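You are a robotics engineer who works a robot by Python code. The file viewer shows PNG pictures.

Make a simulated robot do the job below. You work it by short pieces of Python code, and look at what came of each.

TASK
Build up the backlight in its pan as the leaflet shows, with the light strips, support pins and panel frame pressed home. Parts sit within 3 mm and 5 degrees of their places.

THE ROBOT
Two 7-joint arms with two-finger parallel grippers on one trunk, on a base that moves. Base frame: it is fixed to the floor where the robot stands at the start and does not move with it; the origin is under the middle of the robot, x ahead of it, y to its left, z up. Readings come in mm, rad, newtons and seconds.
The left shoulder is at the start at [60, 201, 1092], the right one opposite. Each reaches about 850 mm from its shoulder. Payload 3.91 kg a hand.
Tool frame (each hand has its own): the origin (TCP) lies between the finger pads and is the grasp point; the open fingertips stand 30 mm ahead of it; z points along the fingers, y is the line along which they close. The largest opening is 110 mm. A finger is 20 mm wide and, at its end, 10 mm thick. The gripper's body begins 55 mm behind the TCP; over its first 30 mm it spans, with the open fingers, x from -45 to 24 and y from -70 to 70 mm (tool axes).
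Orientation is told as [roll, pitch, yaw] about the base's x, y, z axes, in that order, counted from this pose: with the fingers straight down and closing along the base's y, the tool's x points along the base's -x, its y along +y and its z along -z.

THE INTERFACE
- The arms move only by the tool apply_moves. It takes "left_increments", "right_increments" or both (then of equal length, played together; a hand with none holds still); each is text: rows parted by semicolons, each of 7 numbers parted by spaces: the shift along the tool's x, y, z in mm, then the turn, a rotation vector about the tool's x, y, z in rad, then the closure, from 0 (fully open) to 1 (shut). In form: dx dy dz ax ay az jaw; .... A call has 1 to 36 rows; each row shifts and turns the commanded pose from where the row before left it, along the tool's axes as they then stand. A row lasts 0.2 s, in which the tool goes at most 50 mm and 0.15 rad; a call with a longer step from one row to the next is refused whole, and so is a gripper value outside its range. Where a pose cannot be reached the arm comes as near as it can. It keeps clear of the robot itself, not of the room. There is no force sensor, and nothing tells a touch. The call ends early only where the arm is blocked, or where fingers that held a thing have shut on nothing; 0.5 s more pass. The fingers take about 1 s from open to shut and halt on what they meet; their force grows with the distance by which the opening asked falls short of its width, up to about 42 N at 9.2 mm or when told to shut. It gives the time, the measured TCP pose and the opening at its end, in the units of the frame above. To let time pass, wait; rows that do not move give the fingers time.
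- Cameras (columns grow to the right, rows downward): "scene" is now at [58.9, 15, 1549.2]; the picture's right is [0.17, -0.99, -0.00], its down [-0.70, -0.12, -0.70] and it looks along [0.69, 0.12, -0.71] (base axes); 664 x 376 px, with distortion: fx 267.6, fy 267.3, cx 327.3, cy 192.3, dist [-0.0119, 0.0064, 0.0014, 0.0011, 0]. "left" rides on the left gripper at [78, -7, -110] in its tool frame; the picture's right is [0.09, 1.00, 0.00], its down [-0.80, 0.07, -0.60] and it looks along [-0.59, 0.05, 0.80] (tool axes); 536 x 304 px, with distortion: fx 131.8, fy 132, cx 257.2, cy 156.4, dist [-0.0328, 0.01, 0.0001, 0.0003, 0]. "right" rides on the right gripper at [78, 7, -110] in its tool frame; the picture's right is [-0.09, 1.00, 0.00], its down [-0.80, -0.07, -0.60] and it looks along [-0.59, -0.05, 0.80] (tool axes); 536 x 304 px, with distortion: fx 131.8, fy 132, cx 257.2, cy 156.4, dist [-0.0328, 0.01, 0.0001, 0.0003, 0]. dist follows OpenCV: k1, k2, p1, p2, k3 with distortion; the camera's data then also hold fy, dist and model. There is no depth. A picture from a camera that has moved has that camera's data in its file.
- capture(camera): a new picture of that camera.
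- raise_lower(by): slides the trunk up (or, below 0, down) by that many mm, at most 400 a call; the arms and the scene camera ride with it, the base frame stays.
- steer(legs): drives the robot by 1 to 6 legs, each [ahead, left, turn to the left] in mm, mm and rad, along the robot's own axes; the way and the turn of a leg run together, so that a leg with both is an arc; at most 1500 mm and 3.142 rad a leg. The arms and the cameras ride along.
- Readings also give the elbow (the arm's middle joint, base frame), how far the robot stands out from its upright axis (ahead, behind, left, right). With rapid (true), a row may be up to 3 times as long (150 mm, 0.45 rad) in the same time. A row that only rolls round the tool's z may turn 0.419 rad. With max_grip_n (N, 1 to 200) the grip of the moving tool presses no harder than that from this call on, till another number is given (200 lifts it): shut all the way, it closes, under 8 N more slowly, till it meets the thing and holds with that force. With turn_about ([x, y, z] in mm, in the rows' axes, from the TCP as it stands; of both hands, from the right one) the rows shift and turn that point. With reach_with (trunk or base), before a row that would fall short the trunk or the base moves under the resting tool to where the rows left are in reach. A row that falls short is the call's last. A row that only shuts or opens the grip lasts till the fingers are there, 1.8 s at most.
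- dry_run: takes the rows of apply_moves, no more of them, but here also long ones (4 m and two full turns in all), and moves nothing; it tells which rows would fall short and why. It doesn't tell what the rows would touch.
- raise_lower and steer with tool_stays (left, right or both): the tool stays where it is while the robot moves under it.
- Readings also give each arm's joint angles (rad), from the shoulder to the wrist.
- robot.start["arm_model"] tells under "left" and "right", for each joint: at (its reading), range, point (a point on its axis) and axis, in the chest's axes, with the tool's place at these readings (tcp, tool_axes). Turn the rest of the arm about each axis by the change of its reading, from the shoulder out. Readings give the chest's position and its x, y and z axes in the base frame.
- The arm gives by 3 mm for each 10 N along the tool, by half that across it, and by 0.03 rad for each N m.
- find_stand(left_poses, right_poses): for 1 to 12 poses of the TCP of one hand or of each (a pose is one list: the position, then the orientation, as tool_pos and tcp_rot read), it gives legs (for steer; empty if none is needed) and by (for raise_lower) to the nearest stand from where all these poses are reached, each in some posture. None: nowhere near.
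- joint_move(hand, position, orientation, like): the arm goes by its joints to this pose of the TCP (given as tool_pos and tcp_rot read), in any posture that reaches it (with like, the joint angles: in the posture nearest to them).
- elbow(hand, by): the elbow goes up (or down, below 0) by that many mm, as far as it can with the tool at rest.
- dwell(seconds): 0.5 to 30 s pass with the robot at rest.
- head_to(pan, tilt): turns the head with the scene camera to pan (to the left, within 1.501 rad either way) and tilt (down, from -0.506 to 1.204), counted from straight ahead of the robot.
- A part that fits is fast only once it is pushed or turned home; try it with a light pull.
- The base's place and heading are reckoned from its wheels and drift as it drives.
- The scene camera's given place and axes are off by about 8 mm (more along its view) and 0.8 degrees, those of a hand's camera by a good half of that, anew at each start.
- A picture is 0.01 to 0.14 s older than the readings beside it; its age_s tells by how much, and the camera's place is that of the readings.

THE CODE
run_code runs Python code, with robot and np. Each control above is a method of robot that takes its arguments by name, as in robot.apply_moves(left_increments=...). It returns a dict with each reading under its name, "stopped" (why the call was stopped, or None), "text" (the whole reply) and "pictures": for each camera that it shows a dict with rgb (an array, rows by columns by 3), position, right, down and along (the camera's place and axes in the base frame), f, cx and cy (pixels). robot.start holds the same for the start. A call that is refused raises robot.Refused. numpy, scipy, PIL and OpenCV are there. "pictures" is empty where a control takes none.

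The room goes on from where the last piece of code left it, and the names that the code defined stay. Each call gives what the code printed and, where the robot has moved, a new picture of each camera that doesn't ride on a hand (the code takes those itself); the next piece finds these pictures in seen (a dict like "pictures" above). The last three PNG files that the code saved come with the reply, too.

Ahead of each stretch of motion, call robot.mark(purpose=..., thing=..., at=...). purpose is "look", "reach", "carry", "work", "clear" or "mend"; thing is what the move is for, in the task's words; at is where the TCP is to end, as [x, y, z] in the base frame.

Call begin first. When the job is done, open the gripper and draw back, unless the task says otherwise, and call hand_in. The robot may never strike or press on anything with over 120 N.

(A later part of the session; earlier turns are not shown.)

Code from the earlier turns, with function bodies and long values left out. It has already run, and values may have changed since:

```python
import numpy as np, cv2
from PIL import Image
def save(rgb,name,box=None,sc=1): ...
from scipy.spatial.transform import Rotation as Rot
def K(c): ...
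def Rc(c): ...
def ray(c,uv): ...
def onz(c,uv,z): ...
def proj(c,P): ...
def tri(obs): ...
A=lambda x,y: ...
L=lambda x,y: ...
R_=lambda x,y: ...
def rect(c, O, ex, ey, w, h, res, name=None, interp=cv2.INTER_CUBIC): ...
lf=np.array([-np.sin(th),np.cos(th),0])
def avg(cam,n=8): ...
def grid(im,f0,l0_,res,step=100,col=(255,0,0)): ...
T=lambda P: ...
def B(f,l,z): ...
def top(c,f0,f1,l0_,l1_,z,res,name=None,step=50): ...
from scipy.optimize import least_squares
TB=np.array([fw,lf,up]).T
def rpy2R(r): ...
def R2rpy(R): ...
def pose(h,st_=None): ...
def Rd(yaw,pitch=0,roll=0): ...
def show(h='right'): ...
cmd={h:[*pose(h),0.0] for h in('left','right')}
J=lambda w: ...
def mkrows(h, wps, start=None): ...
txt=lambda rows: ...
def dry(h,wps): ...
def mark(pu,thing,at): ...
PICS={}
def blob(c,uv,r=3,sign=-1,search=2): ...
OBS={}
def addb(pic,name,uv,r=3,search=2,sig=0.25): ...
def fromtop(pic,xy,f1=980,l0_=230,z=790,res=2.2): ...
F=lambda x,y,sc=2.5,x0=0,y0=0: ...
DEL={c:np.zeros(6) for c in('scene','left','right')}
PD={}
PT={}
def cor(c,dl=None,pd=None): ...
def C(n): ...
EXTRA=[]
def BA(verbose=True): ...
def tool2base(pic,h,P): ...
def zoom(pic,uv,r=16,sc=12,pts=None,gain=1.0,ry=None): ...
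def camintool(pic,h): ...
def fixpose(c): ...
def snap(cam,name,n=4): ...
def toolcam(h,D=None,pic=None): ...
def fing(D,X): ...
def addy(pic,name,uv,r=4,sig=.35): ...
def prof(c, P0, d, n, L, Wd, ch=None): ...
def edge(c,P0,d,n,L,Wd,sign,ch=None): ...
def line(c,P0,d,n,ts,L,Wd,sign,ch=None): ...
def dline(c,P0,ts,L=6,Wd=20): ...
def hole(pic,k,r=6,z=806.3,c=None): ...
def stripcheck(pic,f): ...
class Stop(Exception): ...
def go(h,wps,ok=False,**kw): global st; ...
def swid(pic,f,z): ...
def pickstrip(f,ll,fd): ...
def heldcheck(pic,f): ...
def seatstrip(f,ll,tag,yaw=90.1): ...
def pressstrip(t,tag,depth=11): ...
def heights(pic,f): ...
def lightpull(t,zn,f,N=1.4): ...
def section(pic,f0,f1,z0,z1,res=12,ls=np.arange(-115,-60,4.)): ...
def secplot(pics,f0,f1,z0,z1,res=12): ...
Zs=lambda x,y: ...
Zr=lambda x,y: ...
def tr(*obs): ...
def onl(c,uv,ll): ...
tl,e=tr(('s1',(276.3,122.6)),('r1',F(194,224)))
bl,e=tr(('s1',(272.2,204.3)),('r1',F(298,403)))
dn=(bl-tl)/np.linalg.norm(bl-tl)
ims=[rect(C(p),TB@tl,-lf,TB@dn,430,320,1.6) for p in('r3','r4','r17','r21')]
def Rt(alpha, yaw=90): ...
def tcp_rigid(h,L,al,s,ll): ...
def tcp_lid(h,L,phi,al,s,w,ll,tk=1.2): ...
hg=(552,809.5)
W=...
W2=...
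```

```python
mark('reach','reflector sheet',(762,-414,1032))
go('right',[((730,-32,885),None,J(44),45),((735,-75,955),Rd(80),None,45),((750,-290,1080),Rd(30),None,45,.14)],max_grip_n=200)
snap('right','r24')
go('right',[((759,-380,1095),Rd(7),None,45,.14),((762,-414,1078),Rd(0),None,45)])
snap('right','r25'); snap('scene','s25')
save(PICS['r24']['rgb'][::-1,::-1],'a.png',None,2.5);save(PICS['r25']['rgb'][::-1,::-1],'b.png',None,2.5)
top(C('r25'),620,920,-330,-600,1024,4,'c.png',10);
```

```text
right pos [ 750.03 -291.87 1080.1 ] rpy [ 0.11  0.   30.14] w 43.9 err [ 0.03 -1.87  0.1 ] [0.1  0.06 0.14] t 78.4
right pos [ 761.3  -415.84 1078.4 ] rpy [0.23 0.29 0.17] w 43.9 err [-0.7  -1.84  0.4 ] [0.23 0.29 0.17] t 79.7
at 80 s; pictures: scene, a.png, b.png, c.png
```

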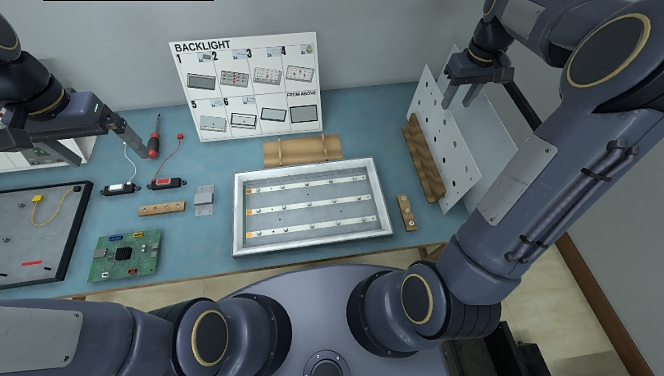

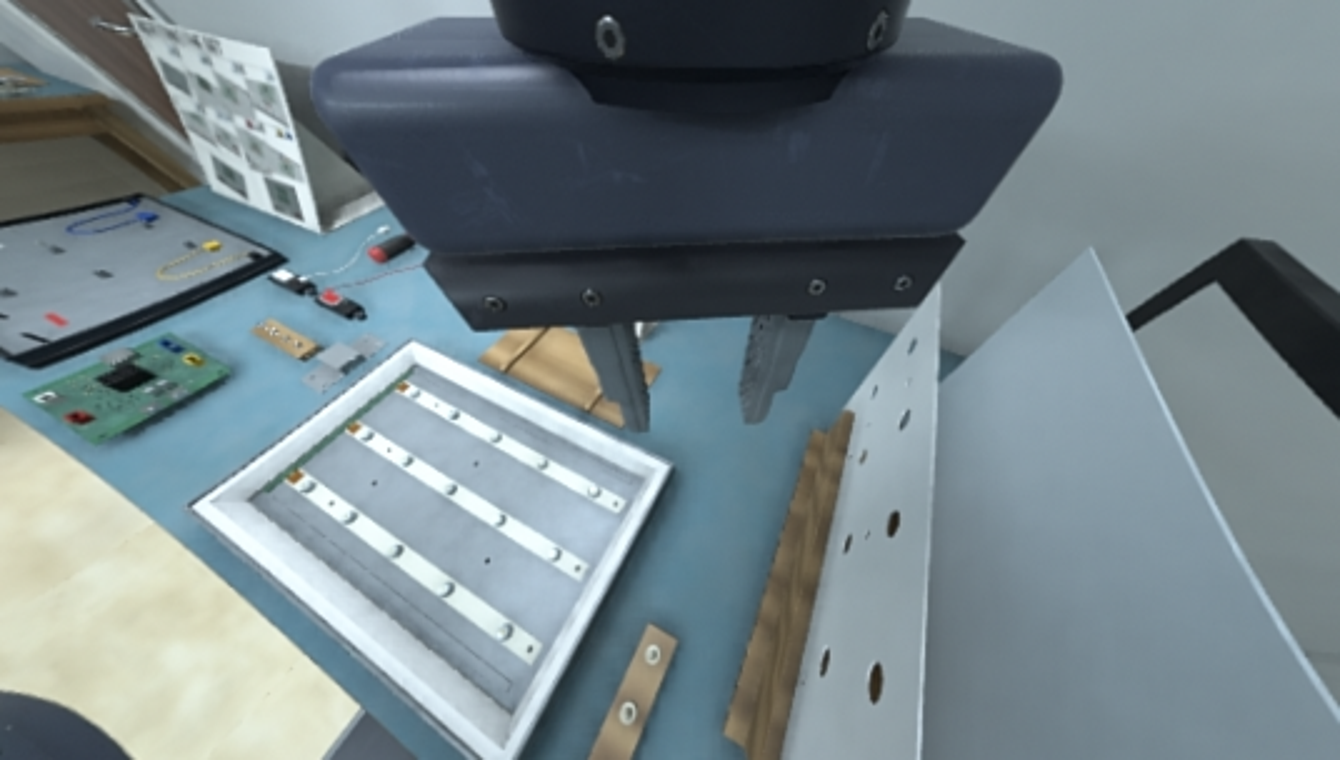

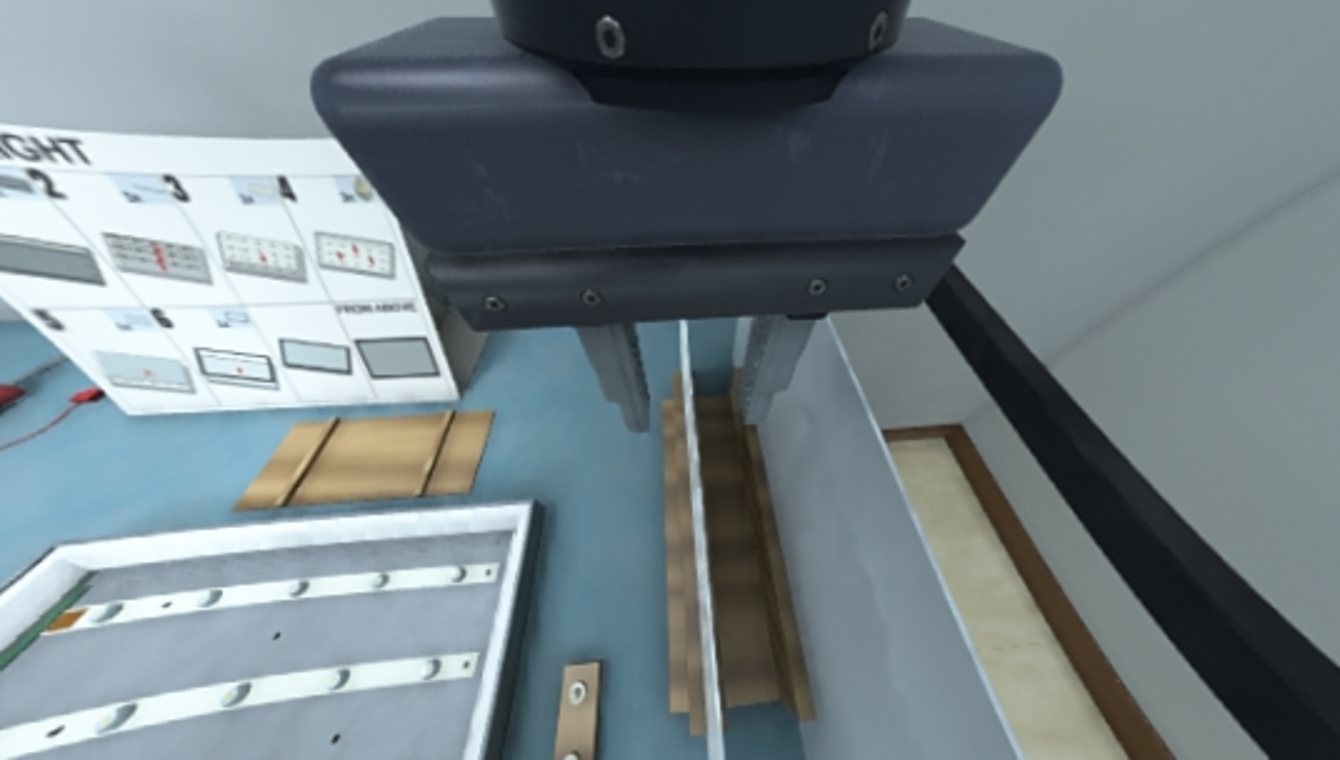

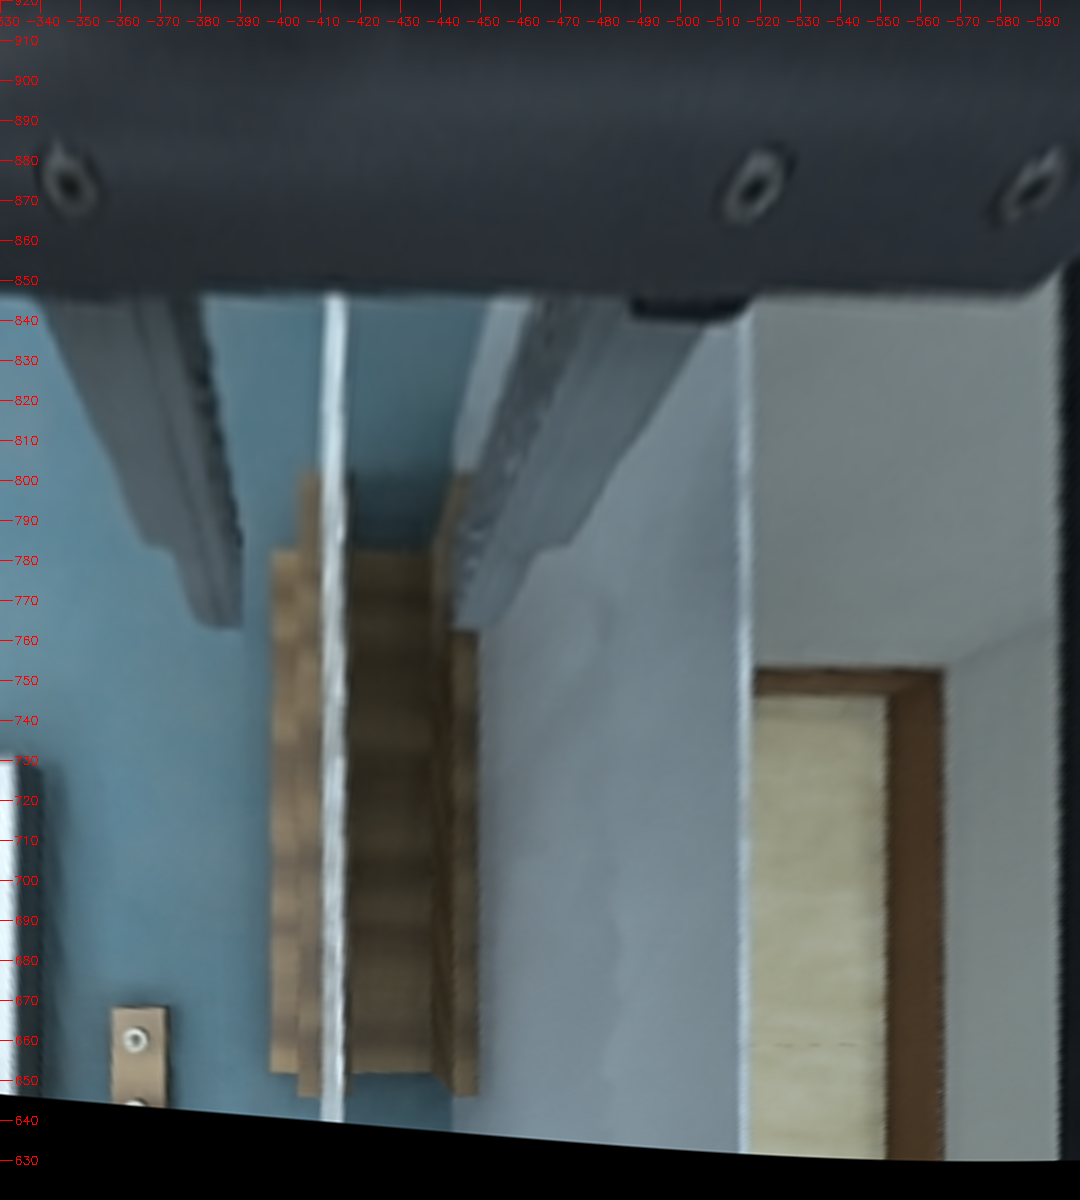

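```python
import inspect
for p,ks in(('r24',('Hl','Hm','Hr','R1','R2','R3','L1','L2')),('r25',('Hm','Hr','R2','R3'))):
    for k in ks: addb(p,k,proj(C(p),TB@PT[k])[0],r=3,search=1,sig=.25 if k[0]=='H' else .5)
# reflector holes
def addbig(pic,name,uv,r,sig=.35):
    g=PICS[pic]['rgb'].mean(2); u,v=int(round(uv[0])),int(round(uv[1])); pt=g[v-r:v+r+1,u-r:u+r+1]; Y,X=np.mgrid[-r:r+1,-r:r+1]; rr=np.hypot(X,Y)
    bg=np.median(pt[(rr>r-1.2)&(rr<=r+.3)]); a=np.clip(bg-pt,0,None)*(rr<r-.5); a=np.clip((a/a.max()-.2)/.4,0,1)
    OBS[pic,name]=(np.array([u+(a*X).sum()/a.sum(),v+(a*Y).sum()/a.sum()]),sig)
for k,v in {'g00':(227,392),'g01':(286,518),'g02':(351,656),'g03':(423,811),'g04':(503,983),'g10':(174,517),'g11':(227,641),'g12':(285,776),'g13':(347,922),'g14':(416,1084)}.items(): addbig('s2',k,Zs(*v),5)
for k,v,r_ in [('g00',(1092,433),6),('g01',(1071,510),7),('g02',(1044,615),8),('g10',(1017,466),5),('g11',(991,531),5),('g12',(957,612),6),('g13',(912,721),8)]: addbig('r2',k,F(*v),r_)
for k,v,r_ in [('g00',(912,344),5),('g01',(904,419),6),('g02',(893,523),8),('g03',(876,682),11),('g12',(847,543),6),('g13',(825,662),7)]: addbig('r24',k,F(*v),r_)
def gcon(D,X):
    ks=[k for k in X if k[0]=='g']; A_=np.array([[150-75*int(k[2]),0,70-70*int(k[1])] for k in ks],float); P=np.array([X[k] for k in ks])
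    R,_=Rot.align_vectors(P-P.mean(0),A_-A_.mean(0)); global GR; GR=(R,P.mean(0)-R.apply(A_.mean(0)))
    return (R.apply(A_-A_.mean(0))+P.mean(0)-P)/.2
EXTRA.append(gcon)
PSIG=np.array([.9,.9,.9,1.8,1.8,1.8])
def BA(verbose=True,only=None):
    names=sorted({k[1] for k in OBS}); names=[n for n in names if sum(k[1]==n for k in OBS)>1]
    pics=sorted({k[0] for k in OBS}); cams=list(DEL)
    for n in names:
        if n not in PT: PT[n]=TB.T@tri([(C(k[0]),v[0]) for k,v in OBS.items() if k[1]==n])[0]
    x0=np.concatenate([DEL[c] for c in cams]+[PD.get(p,np.zeros(6)) for p in pics]+[PT[n] for n in names])
    def un(x):
        D={c:x[6*i:6*i+6] for i,c in enumerate(cams)}; o=18
        P={p:x[o+6*i:o+6*i+6] for i,p in enumerate(pics)}; o+=6*len(pics)
        return D,P,{n:x[o+3*i:o+3*i+3] for i,n in enumerate(names)}
    def res(x,rep=False):
        D,P,X=un(x); out=[]
        for p in pics:
            ks=[k for k in OBS if k[0]==p and k[1] in X]
            if ks:
                c=cor(PICS[p],D[PICS[p]['cam']],P[p])
                e=proj(c,np.array([X[k[1]] for k in ks])@TB.T)-np.array([OBS[k][0] for k in ks])
                out.append((e/np.array([[OBS[k][1]] for k in ks])).ravel())
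                if rep: print(p,'rms %.2f'%np.sqrt((e**2).mean()),P[p],[(k[1],x_.round(1)) for k,x_ in zip(ks,e) if np.abs(x_).max()>2.6*OBS[k][1]])
            out.append(P[p]/PSIG)
        for c in cams: out.append(D[c]/(np.array([6,6,9,10,10,10.])*(1 if c=='scene' else .6)))
        for f in EXTRA: out.append(np.ravel(f(D,X)))
        return np.concatenate(out)
    r=least_squares(res,x0,loss='soft_l1',f_scale=2.0,max_nfev=14)
    D,P,X=un(r.x); DEL.update(D); PD.update(P); PT.update(X)
    sd=un(np.sqrt(np.abs(np.diag(np.linalg.pinv(r.jac.T@r.jac)))))
    res(r.x,verbose)
    for c in cams: print(c,DEL[c],'+-',sd[0][c])
    for n in names:
        if only is None or n[0] in only: print(n,PT[n],'+-',sd[2][n])
BA(only='HLRg')
R_g,c_g=GR; print('centre',c_g,np.degrees(R_g.as_rotvec()))
ex,ny,ez=R_g.as_matrix().T
for p in('s2','r2','r24'):
    o=[]
    for P0,d,n in [(c_g+ez*106+ex*60,ez,ex),(c_g+ex*193+ez*20,ex,ez),(c_g-ex*193-ez*70,-ex,ez),(c_g-ez*106-ex*180,-ez,ex)]:
        try: o.append(round(edge(C(p),P0,d,n,20,16,-1),2))
        except Exception as e_: o.append(None)
    print(p,'top,far,near,bottom offsets from 106/193:',o)
```

```text
moved r25 Hm [ 1.46 -1.53] 104.41666666666664
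moved r25 Hr [ 1.44 -2.08] 124.20833333333334
moved r25 R2 [ 0.79 -1.73] 108.79166666666669
moved r25 R3 [ 0.78 -1.26] 98.49999999999999
l1 rms 0.09 [ 0.1  -0.03 -0.08  0.36 -0.59  0.53] []
r1 rms 0.16 [ 0.49 -0.36 -0.2   0.66 -0.49  0.73] []
r12 rms 0.03 [-1.02  0.19  0.05 -0.07 -0.51 -0.18] []
r17 rms 0.03 [-0.26  1.    0.2  -0.65 -0.11 -0.23] []
r18a rms 0.03 [-0.08 -0.44 -0.89  0.39  0.11 -0.29] []
r18b rms 0.03 [-0.46 -1.22 -0.59  0.7  -0.01 -0.42] []
r19a rms 0.02 [-1.08 -0.27 -0.33  0.21 -0.58 -0.18] []
r19b rms 0.02 [-0.69 -0.32 -0.41  0.25 -0.39 -0.12] []
r19d rms 0.04 [-0.11  0.76 -0.03 -0.4  -0.34  0.31] []
r2 rms 0.09 [ 0.67  0.36 -0.52  0.61  1.51  0.23] []
r21 rms 0.02 [-1.16 -0.52  0.49  0.05 -0.63 -0.58] []
r22 rms 0.05 [ 0.45 -0.43  0.48 -0.01  0.22 -0.25] []
r24 rms 0.13 [-0.05 -0.31  0.13 -0.21 -0.3  -0.04] []
r25 rms 0.14 [-0.04  0.57  0.51 -1.03 -0.78  0.5 ] []
r3 rms 0.07 [ 0.58  0.52 -0.16 -0.08  1.21 -0.59] []
r4 rms 0.07 [ 0.37  0.84  0.44 -0.72 -0.39  0.01] []
r5 rms 0.05 [ 0.52 -0.53 -0.05  0.27  0.19  0.39] []
r6 rms 0.05 [ 0.05  0.58  0.66 -0.41  0.17 -0.09] []
r7 rms 0.05 [ 0.71 -0.06  1.21 -0.03  0.75  0.27] []
r8 rms 0.04 [ 0.7  -0.48 -0.65  0.31  0.25  0.09] []
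r9 rms 0.04 [ 0.64 -0.47 -0.71  0.34  0.27  0.02] []
s1 rms 0.09 [ 0.01  0.05  0.11 -0.04  0.37 -0.08] []
s2 rms 0.11 [-0.07 -0.04 -0.14  0.06 -0.01  0.28] []
scene [-1.41 -0.24 -1.27 -1.23  9.71  5.18] +- [2.72 2.43 1.66 3.05 3.49 2.33]
left [ 1.3  -0.52 -3.08  4.17 -7.12  6.03] +- [1.73 2.23 2.99 4.33 3.88 3.32]
right [ 0.7  -0.15 -1.88 -1.98 -2.85 -5.89] +- [0.34 0.61 0.83 1.84 1.81 1.82]
Hl [622.99  62.75 806.62] +- [0.51 0.75 1.05]
Hm [692.85 -27.44 806.46] +- [0.36 0.62 1.02]
Hr [ 622.5  -117.24  806.54] +- [0.35 0.51 1.02]
L1 [587.76  82.81 808.09] +- [0.56 0.78 1.08]
L2 [657.85  82.8  807.94] +- [0.59 0.84 1.1 ]
L3 [727.74  82.69 808.11] +- [0.7  0.91 1.11]
R1 [ 587.7  -205.59  807.99] +- [0.51 0.53 1.08]
R2 [ 657.87 -205.62  807.92] +- [0.5  0.53 1.1 ]
R3 [ 727.65 -205.86  807.96] +- [0.54 0.59 1.11]
g00 [ 912.59 -413.88  986.39] +- [0.85 0.86 1.25]
g01 [ 837.55 -413.7   986.41] +- [0.85 0.75 1.21]
g02 [ 762.6  -413.49  986.5 ] +- [0.84 0.71 1.23]
g03 [ 687.62 -413.33  986.56] +- [0.82 0.75 1.33]
g10 [ 912.53 -413.31  916.39] +- [0.88 0.89 1.27]
g11 [ 837.54 -413.16  916.45] +- [0.88 0.77 1.22]
g12 [ 762.55 -412.97  916.49] +- [0.87 0.71 1.25]
g13 [ 687.47 -412.8   916.54] +- [0.85 0.72 1.34]
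centre [ 762.53 -412.97  916.49] [ 0.44  0.04 -0.14]
s2 top,far,near,bottom offsets from 106/193: [np.float64(2.06), np.float64(2.38), np.float64(2.73), np.float64(0.15)]
code16:22: RuntimeWarning: invalid value encountered in scalar divide
  w=g[a:b+1]-.3*g[k]; w=np.clip(w,0,None); return (x[a:b+1]*w).sum()/w.sum()
r2 top,far,near,bottom offsets from 106/193: [np.float64(1.23), np.float64(3.15), np.float64(nan), np.float64(nan)]
r24 top,far,near,bottom offsets from 106/193: [np.float64(2.74), np.float64(2.57), np.float64(nan), np.float64(nan)]
at 80 s; pictures: none, as the robot has not moved
```

```python
cmd['right'][0]+=np.array([-.3,-1.8,.2]); cmd['right'][1]=Rot.from_rotvec(np.radians([.15,.15,.15])).as_matrix()@cmd['right'][1]
g=np.array([762.5,-414.8,1031.])
mark('reach','reflector sheet',g)
go('right',[(g+[0,0,12],Rd(-.1,0,.2),J(30),25),(g,None,None,12),(g,None,1.0,12)])
snap('right','r26'); snap('scene','s26'); Gp,GRot=pose('right'); Gc=[x.copy() for x in cmd['right'][:2]]
mark('carry','reflector sheet',tcp_rigid(hg,213,58,22,-27.3))
go('right',[(g+[0,0,10],None,None,10),(g+[0,0,85],None,None,25)])
snap('right','r27'); snap('scene','s27')
save(PICS['r27']['rgb'][::-1,::-1],'a.png',None,2.5);save(PICS['s27']['rgb'],'b.png',(330,0,600,260),4)
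```

```text
right pos [ 762.06 -414.07 1031.6 ] rpy [ 0.23 -0.23 -0.  ] w 0.7 err [-0.44  0.73  0.6 ] [ 0.03 -0.23  0.1 ] t 82.0
right pos [ 762.7  -413.06 1115.9 ] rpy [ 0.23 -0.23  0.11] w 0.7 err [ 0.2   1.74 -0.1 ] [ 0.03 -0.23  0.21] t 83.4
at 83 s; pictures: scene, a.png, b.png
```

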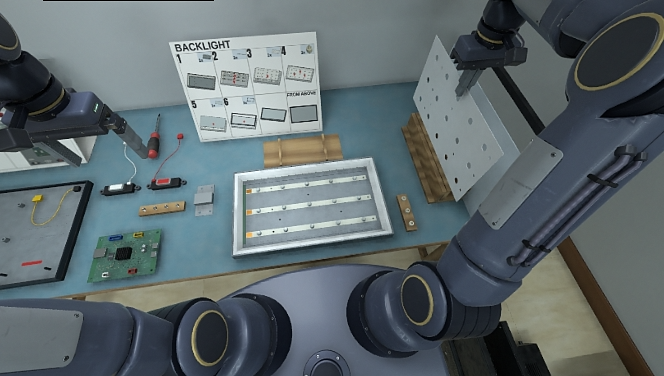

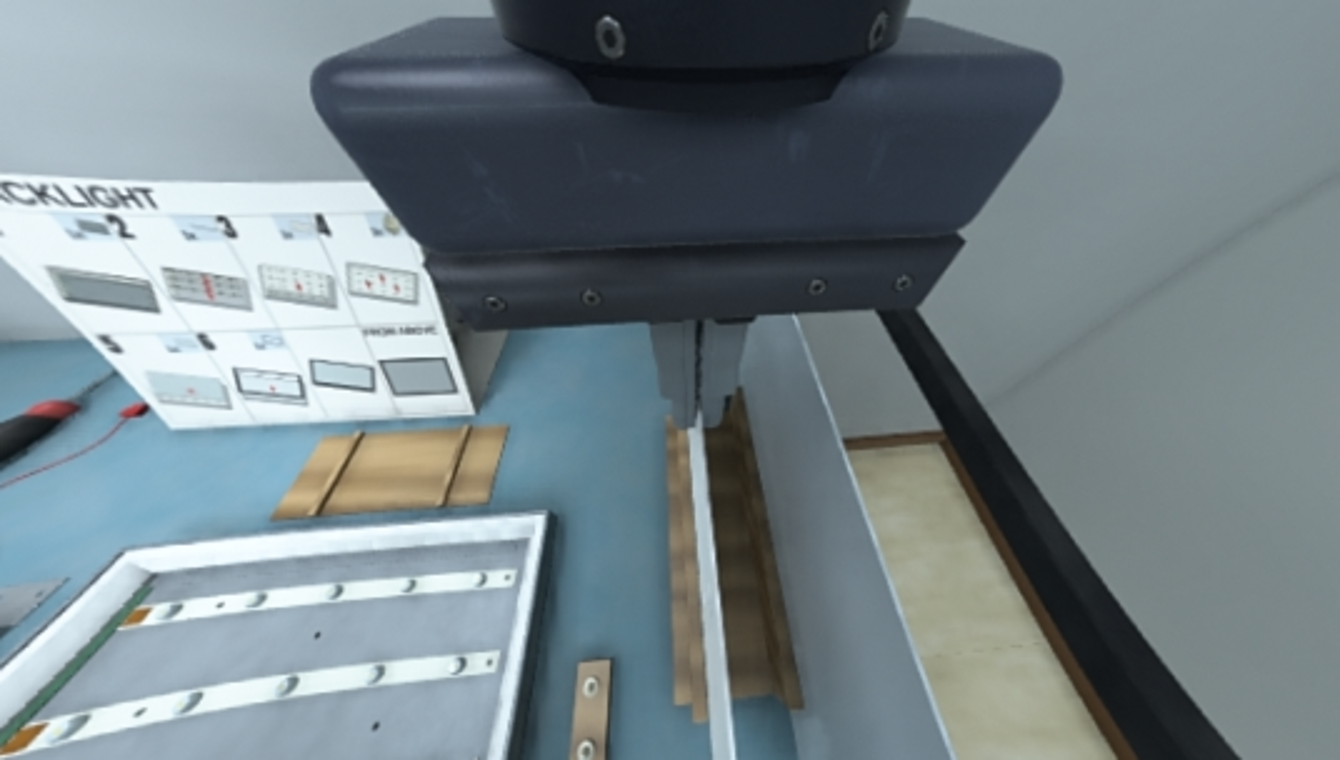

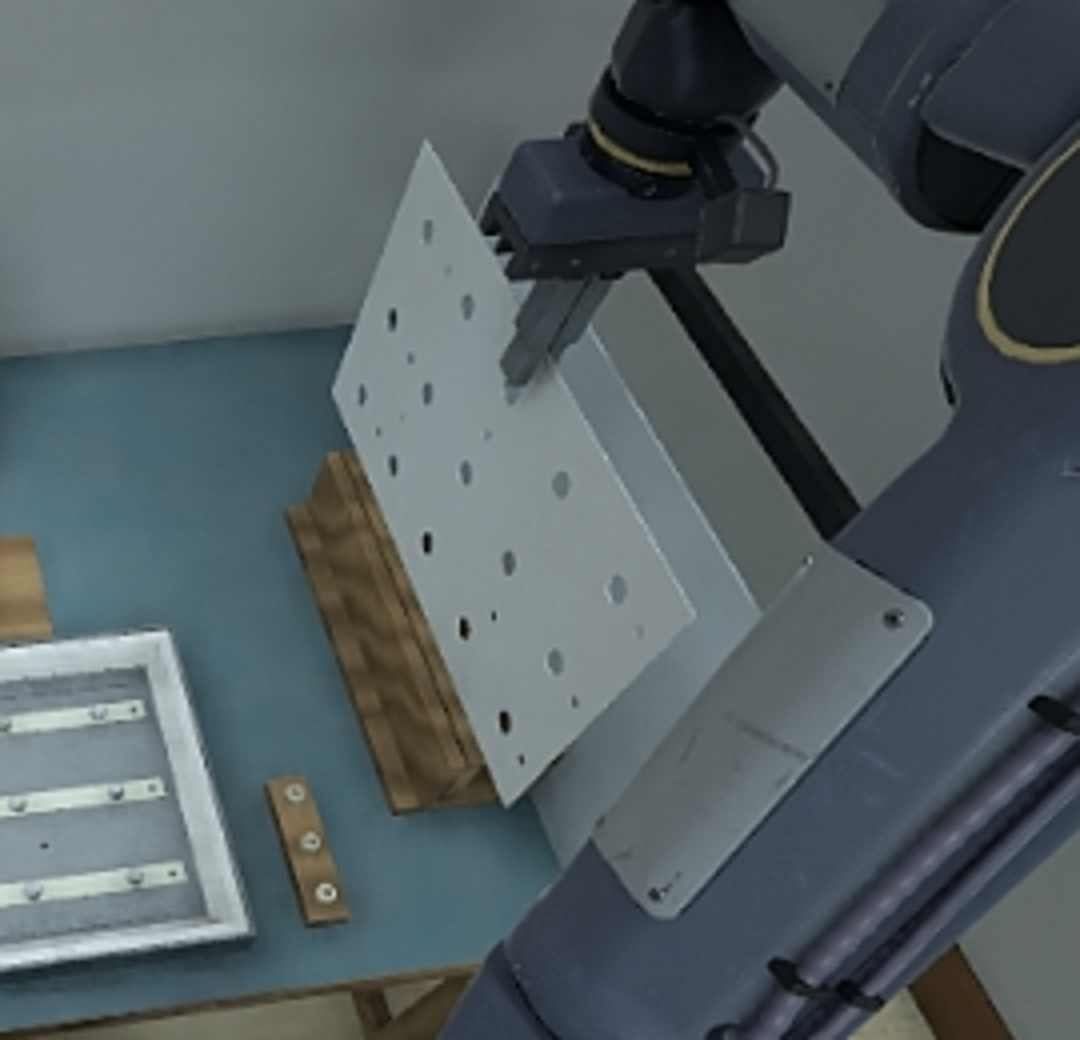

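```python
def frombot(b,al,yaw,r=221.3):
    R=Rt(al,yaw); return np.array(b,float)-R[:,2]*r,R
W=[]
for b,al,yaw,v in[((755,-385,902),90,2,40),((705,-290,903),87,24,45),((650,-175,900),79,52,45),((600,-75,888),69,79,45),((566,-30,858),61,89,40),((556,-27.4,832),58,90,25),((553.5,-27.4,818),58,90,15)]:
    p,R=frombot(b,al,yaw); W.append((p,R,None,v,.13))
go('right',W)
snap('right','r28'); snap('scene','s28'); snap('left','l28')
save(PICS['r28']['rgb'][::-1,::-1],'a.png',None,2.5);save(PICS['s28']['rgb'],'b.png',(190,90,450,280),5);save(PICS['l28']['rgb'][::-1,::-1],'c.png',(300,100,536,304),5)
```

```text
right pos [ 670.35  -25.07 1003.8 ] rpy [31.8  -0.11 89.61] w 0.7 err [-0.43  2.33 -1.87] [ 0.11 -0.2  -0.39] t 87.1
at 87 s; pictures: scene, a.png, b.png, c.png
```

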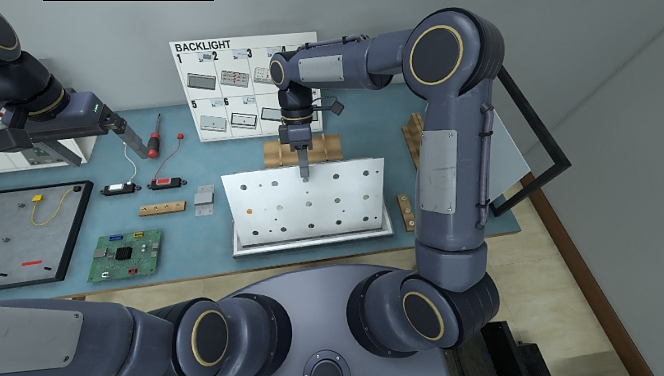

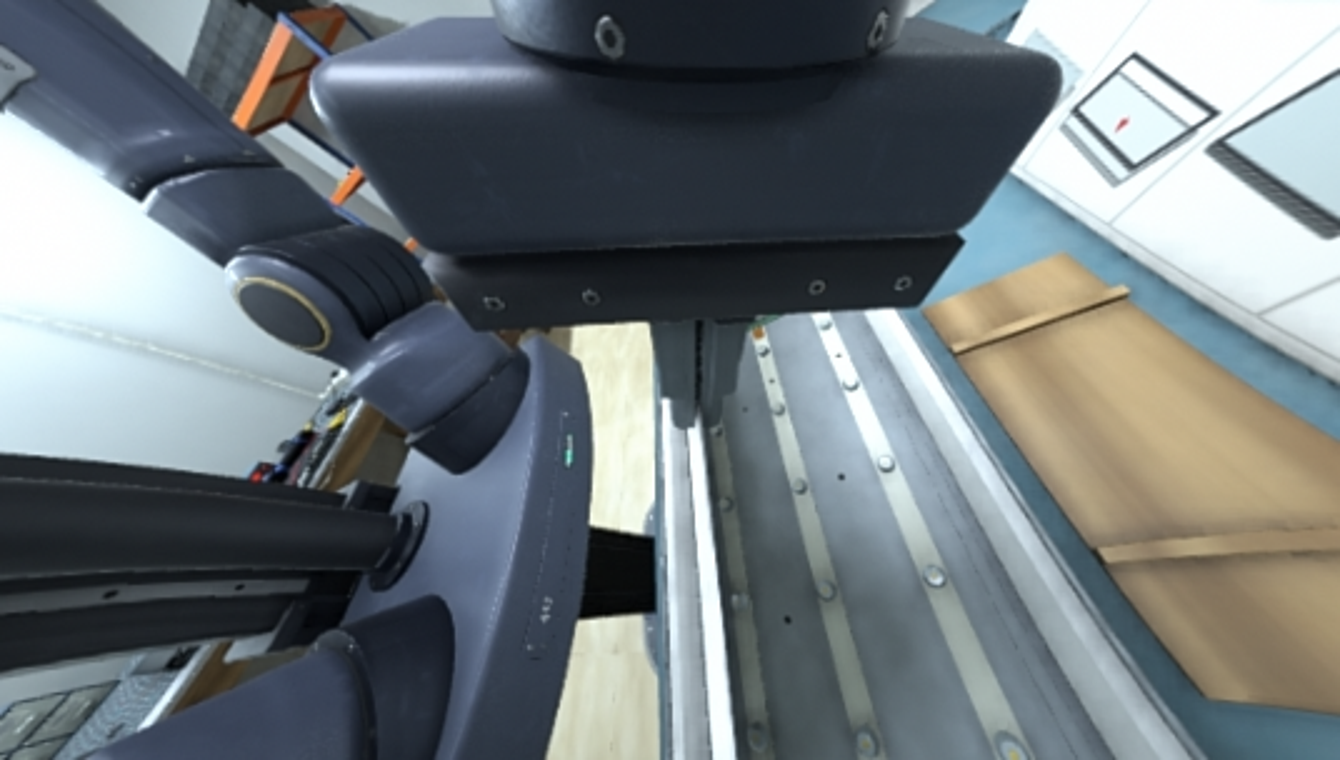

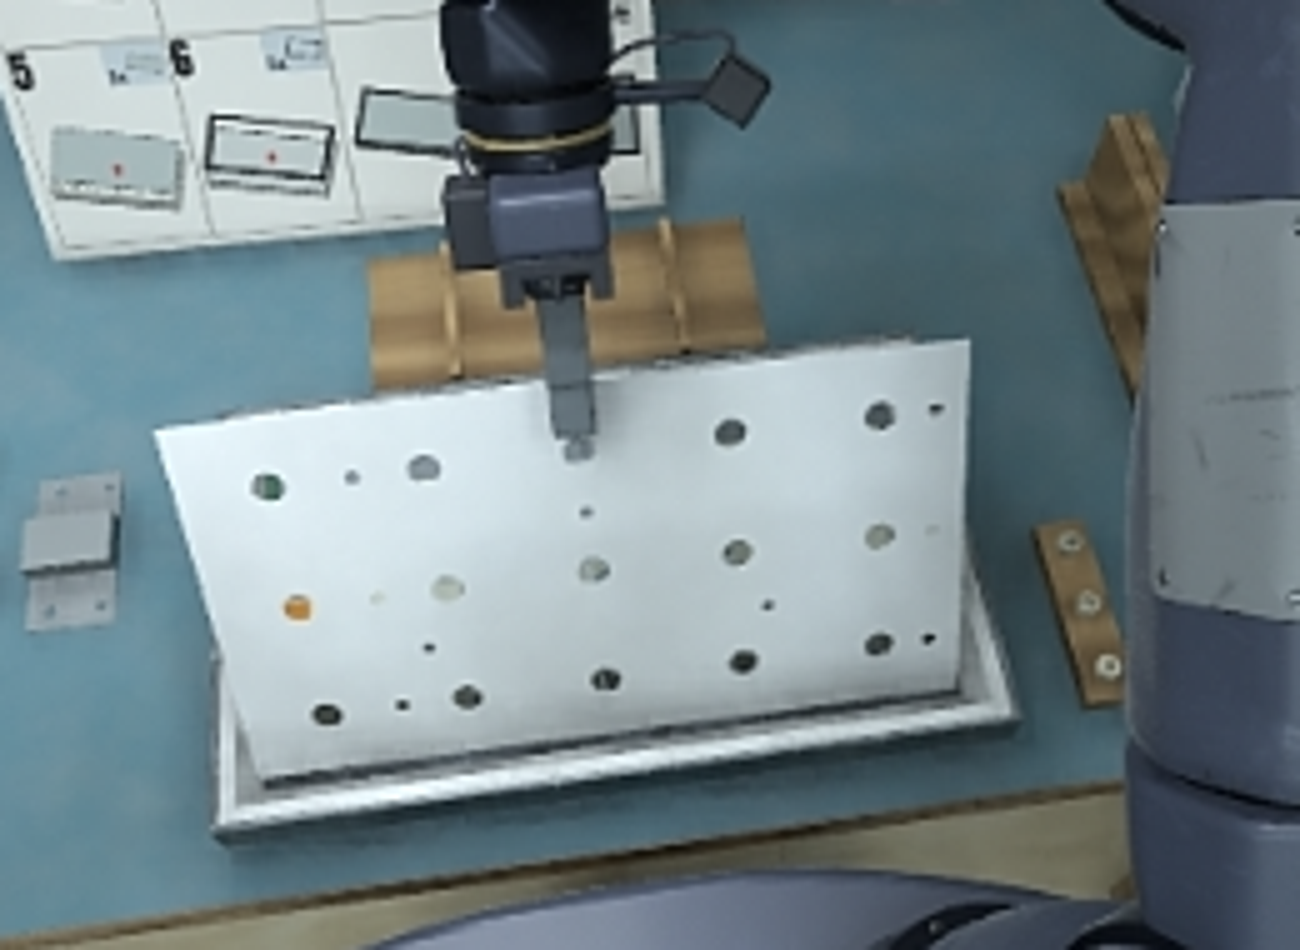

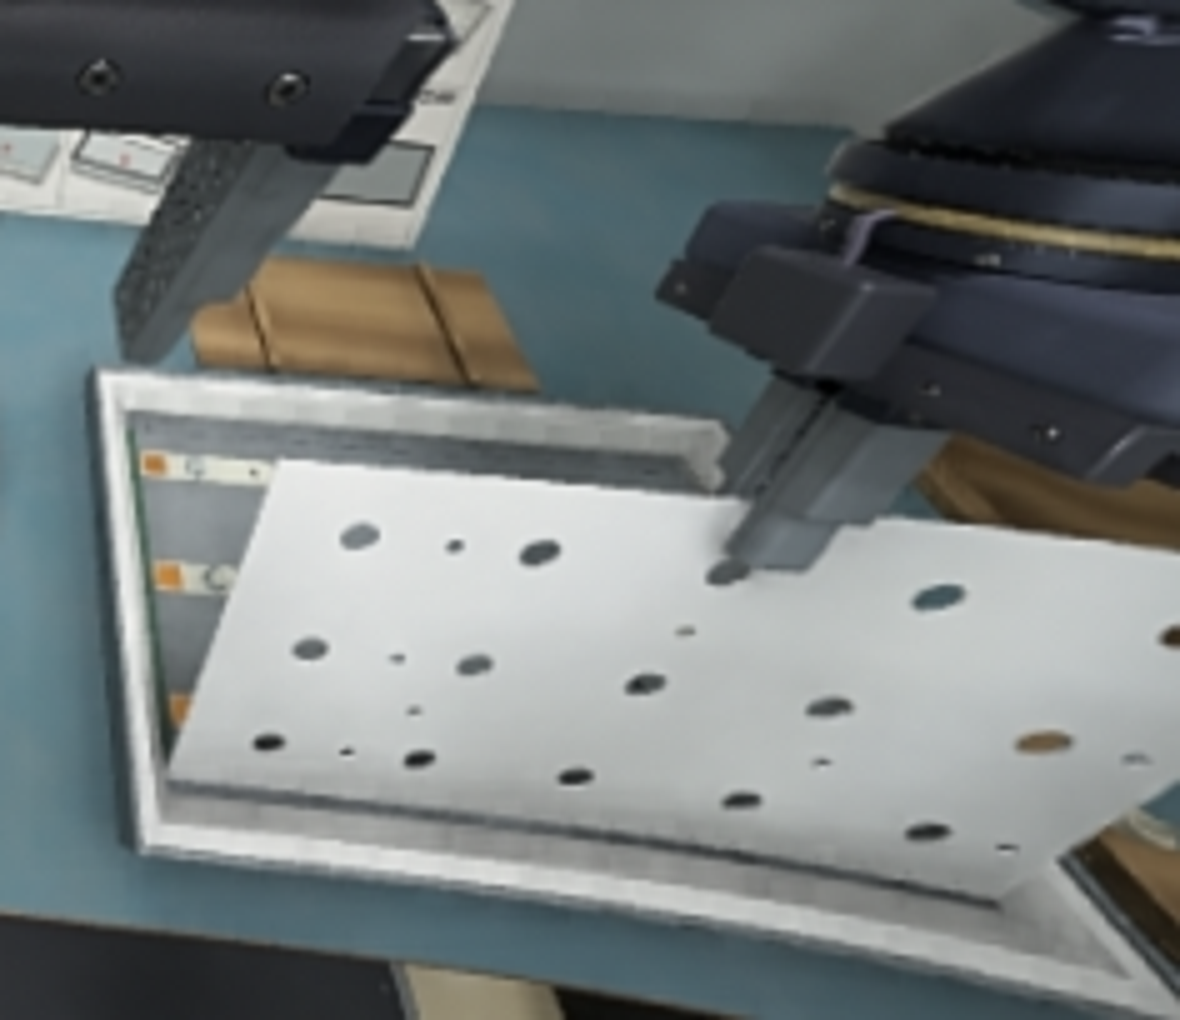

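```python
def gray8(c):
    g=np.log(c['rgb'].mean(2)+8); g=g-cv2.GaussianBlur(g,(0,0),4); return np.clip(128+g*200,0,255).astype(np.uint8)
def register(pic,ref):
    a,b=PICS[ref],PICS[pic]; ca=C(ref); ga,gb=gray8(a),gray8(b)
    p0=cv2.goodFeaturesToTrack(ga,600,.02,5)[:,0]
    P=np.array([TB.T@onz(ca,p,810) for p in p0])
    m=(P[:,0]>480)&(P[:,0]<1400)&(P[:,1]<1000)&(P[:,1]>-380)&((P[:,1]>215)|(P[:,0]>960)|(P[:,1]<-265))
    if a['cam']=='left': m&=~((p0[:,0]>130)&(p0[:,0]<400)&(p0[:,1]>120))
    else: m&=~((p0[:,0]<165)&(p0[:,1]<180))
    p0=p0[m];P=P[m]; p1,ok,er=cv2.calcOpticalFlowPyrLK(ga,gb,p0,None,winSize=(11,11),maxLevel=1)
    k=(ok[:,0]>0)&(er[:,0]<np.percentile(er[:,0],70)); Pw=P[k]@TB.T
    r=least_squares(lambda x:np.r_[((proj(cor(ca,x),Pw)-p1[k])/.15).ravel(),x/np.array([1.5,1.5,1.5,3,3,3])],np.zeros(6),loss='cauchy')
    c=cor(ca,r.x); c['rgb']=b['rgb']; print(pic,'reg',k.sum(),r.x,'med',np.median(np.abs(r.fun))*.15); return c
cs=register('s28','s2'); cl=register('l28','l1')
def bigblob(c,uv,r):
    PICS['_']=c; addbig('_','_',uv,r); return OBS.pop(('_','_'))[0]
p,R=pose('right')
HL=np.array([[x,0,221.3-106.5+z] for x in(-150,-75,0,75,150) for z in(-70,0,70) if not(x==0 and z==-70)],float)
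ob=[]
for c,r_ in((cs,6),(cl,9)):
    for h_ in HL:
        uv=proj(c,TB@(p+R@h_))[0]
        if 12<uv[0]<520 and 12<uv[1]<290: ob.append((c,h_,bigblob(c,uv,r_)))
def f_(x):
    R2=R@Rot.from_rotvec(x[3:]/1000).as_matrix(); return np.r_[np.concatenate([(proj(c,TB@(p+R@x[:3]+R2@h_))[0]-uv)/.2 for c,h_,uv in ob]),x/np.array([2,1,2,20,10,5])]
r=least_squares(f_,np.zeros(6),loss='soft_l1'); print(r.x,np.std(r.fun)*.2)
R2=R@Rot.from_rotvec(r.x[3:]/1000).as_matrix()
for x in(-195,0,195): print(p+R@r.x[:3]+R2@np.array([x,0,221.3]),'kin',p+R@np.array([x,0,221.3]))
for k in('Hr','Hm','Hl'): print(k,hole('r28',k,r=4,z=806.5)[1],PT[k])
top(C('r28'),520,640,150,-190,816,4,'c.png',10);
```

```text
s28 reg 112 [-1.44 -0.46  0.52 -0.21  0.68 -0.51] med 0.03063746487868002
l28 reg 59 [ 0.85 -0.52  0.14 -0.17 -0.2  -0.25] med 0.057773087090019715
[ 0.07 -2.12 -0.9  -3.48  0.11 -0.12] 0.17794789861330135
[556.66 170.98 816.16] kin [555.06 171.09 816.11]
[555.36 -24.01 815.77] kin [553.74 -23.9  815.72]
[ 554.07 -219.01  815.39] kin [ 552.41 -218.9   815.33]
Hr [ 620.31 -116.48  806.5 ] [ 622.5  -117.24  806.54]
Hm [690.33 -26.85 806.5 ] [692.85 -27.44 806.46]
Hl [618.43  64.29 806.5 ] [622.99  62.75 806.62]
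at 87 s; pictures: c.png
```

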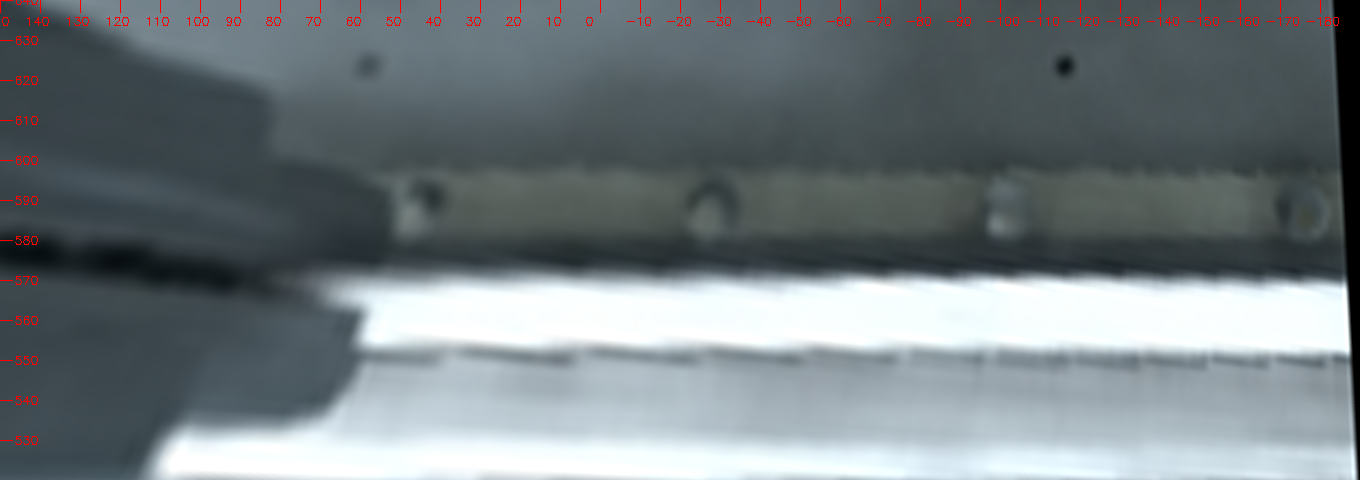

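```python
cmd['right'][0]=p+np.array([1.7,-.4,0]); cmd['right'][1]=R
hg=(552.2,807.0); ll=-27.4
mark('carry','reflector sheet',tcp_lid(hg,213,7,58,0,24,ll))
W=[]
for b in[(553,ll,811.5),(552.1,ll,807.3)]:
    p_,R_1=frombot(b,58,90); W.append((p_,R_1,None,7))
go('right',W)
snap('right','r29'); snap('scene','s29'); snap('left','l29')
W=[(p_,None,J(24),5)]+[(tcp_lid(hg,213,ph,58,s_,24,ll),None,None,30) for ph,s_ in[(52,20.8),(47,19.6),(42,18.4),(37,17.2),(32,16),(27,14.8),(22,13.6),(18,12.6)]]
go('right',W)
snap('right','r30'); snap('scene','s30'); snap('left','l30')
save(PICS['r30']['rgb'][::-1,::-1],'a.png',None,2.5);save(PICS['s30']['rgb'],'b.png',(190,90,450,280),5);save(PICS['l30']['rgb'][::-1,::-1],'c.png',(300,100,536,304),5)
```

```text
right pos [669.44 -26.51 995.  ] rpy [31.8   0.06 90.07] w 0.7 err [0.07 0.89 0.03] [-0.06 -0.2   0.07] t 87.9
right pos [753.4  -26.79 895.2 ] rpy [32.03  0.46 90.47] w 24.0 err [-0.42  0.61  1.26] [-0.46  0.03  0.47] t 91.2
at 91 s; pictures: scene, a.png, b.png, c.png
```

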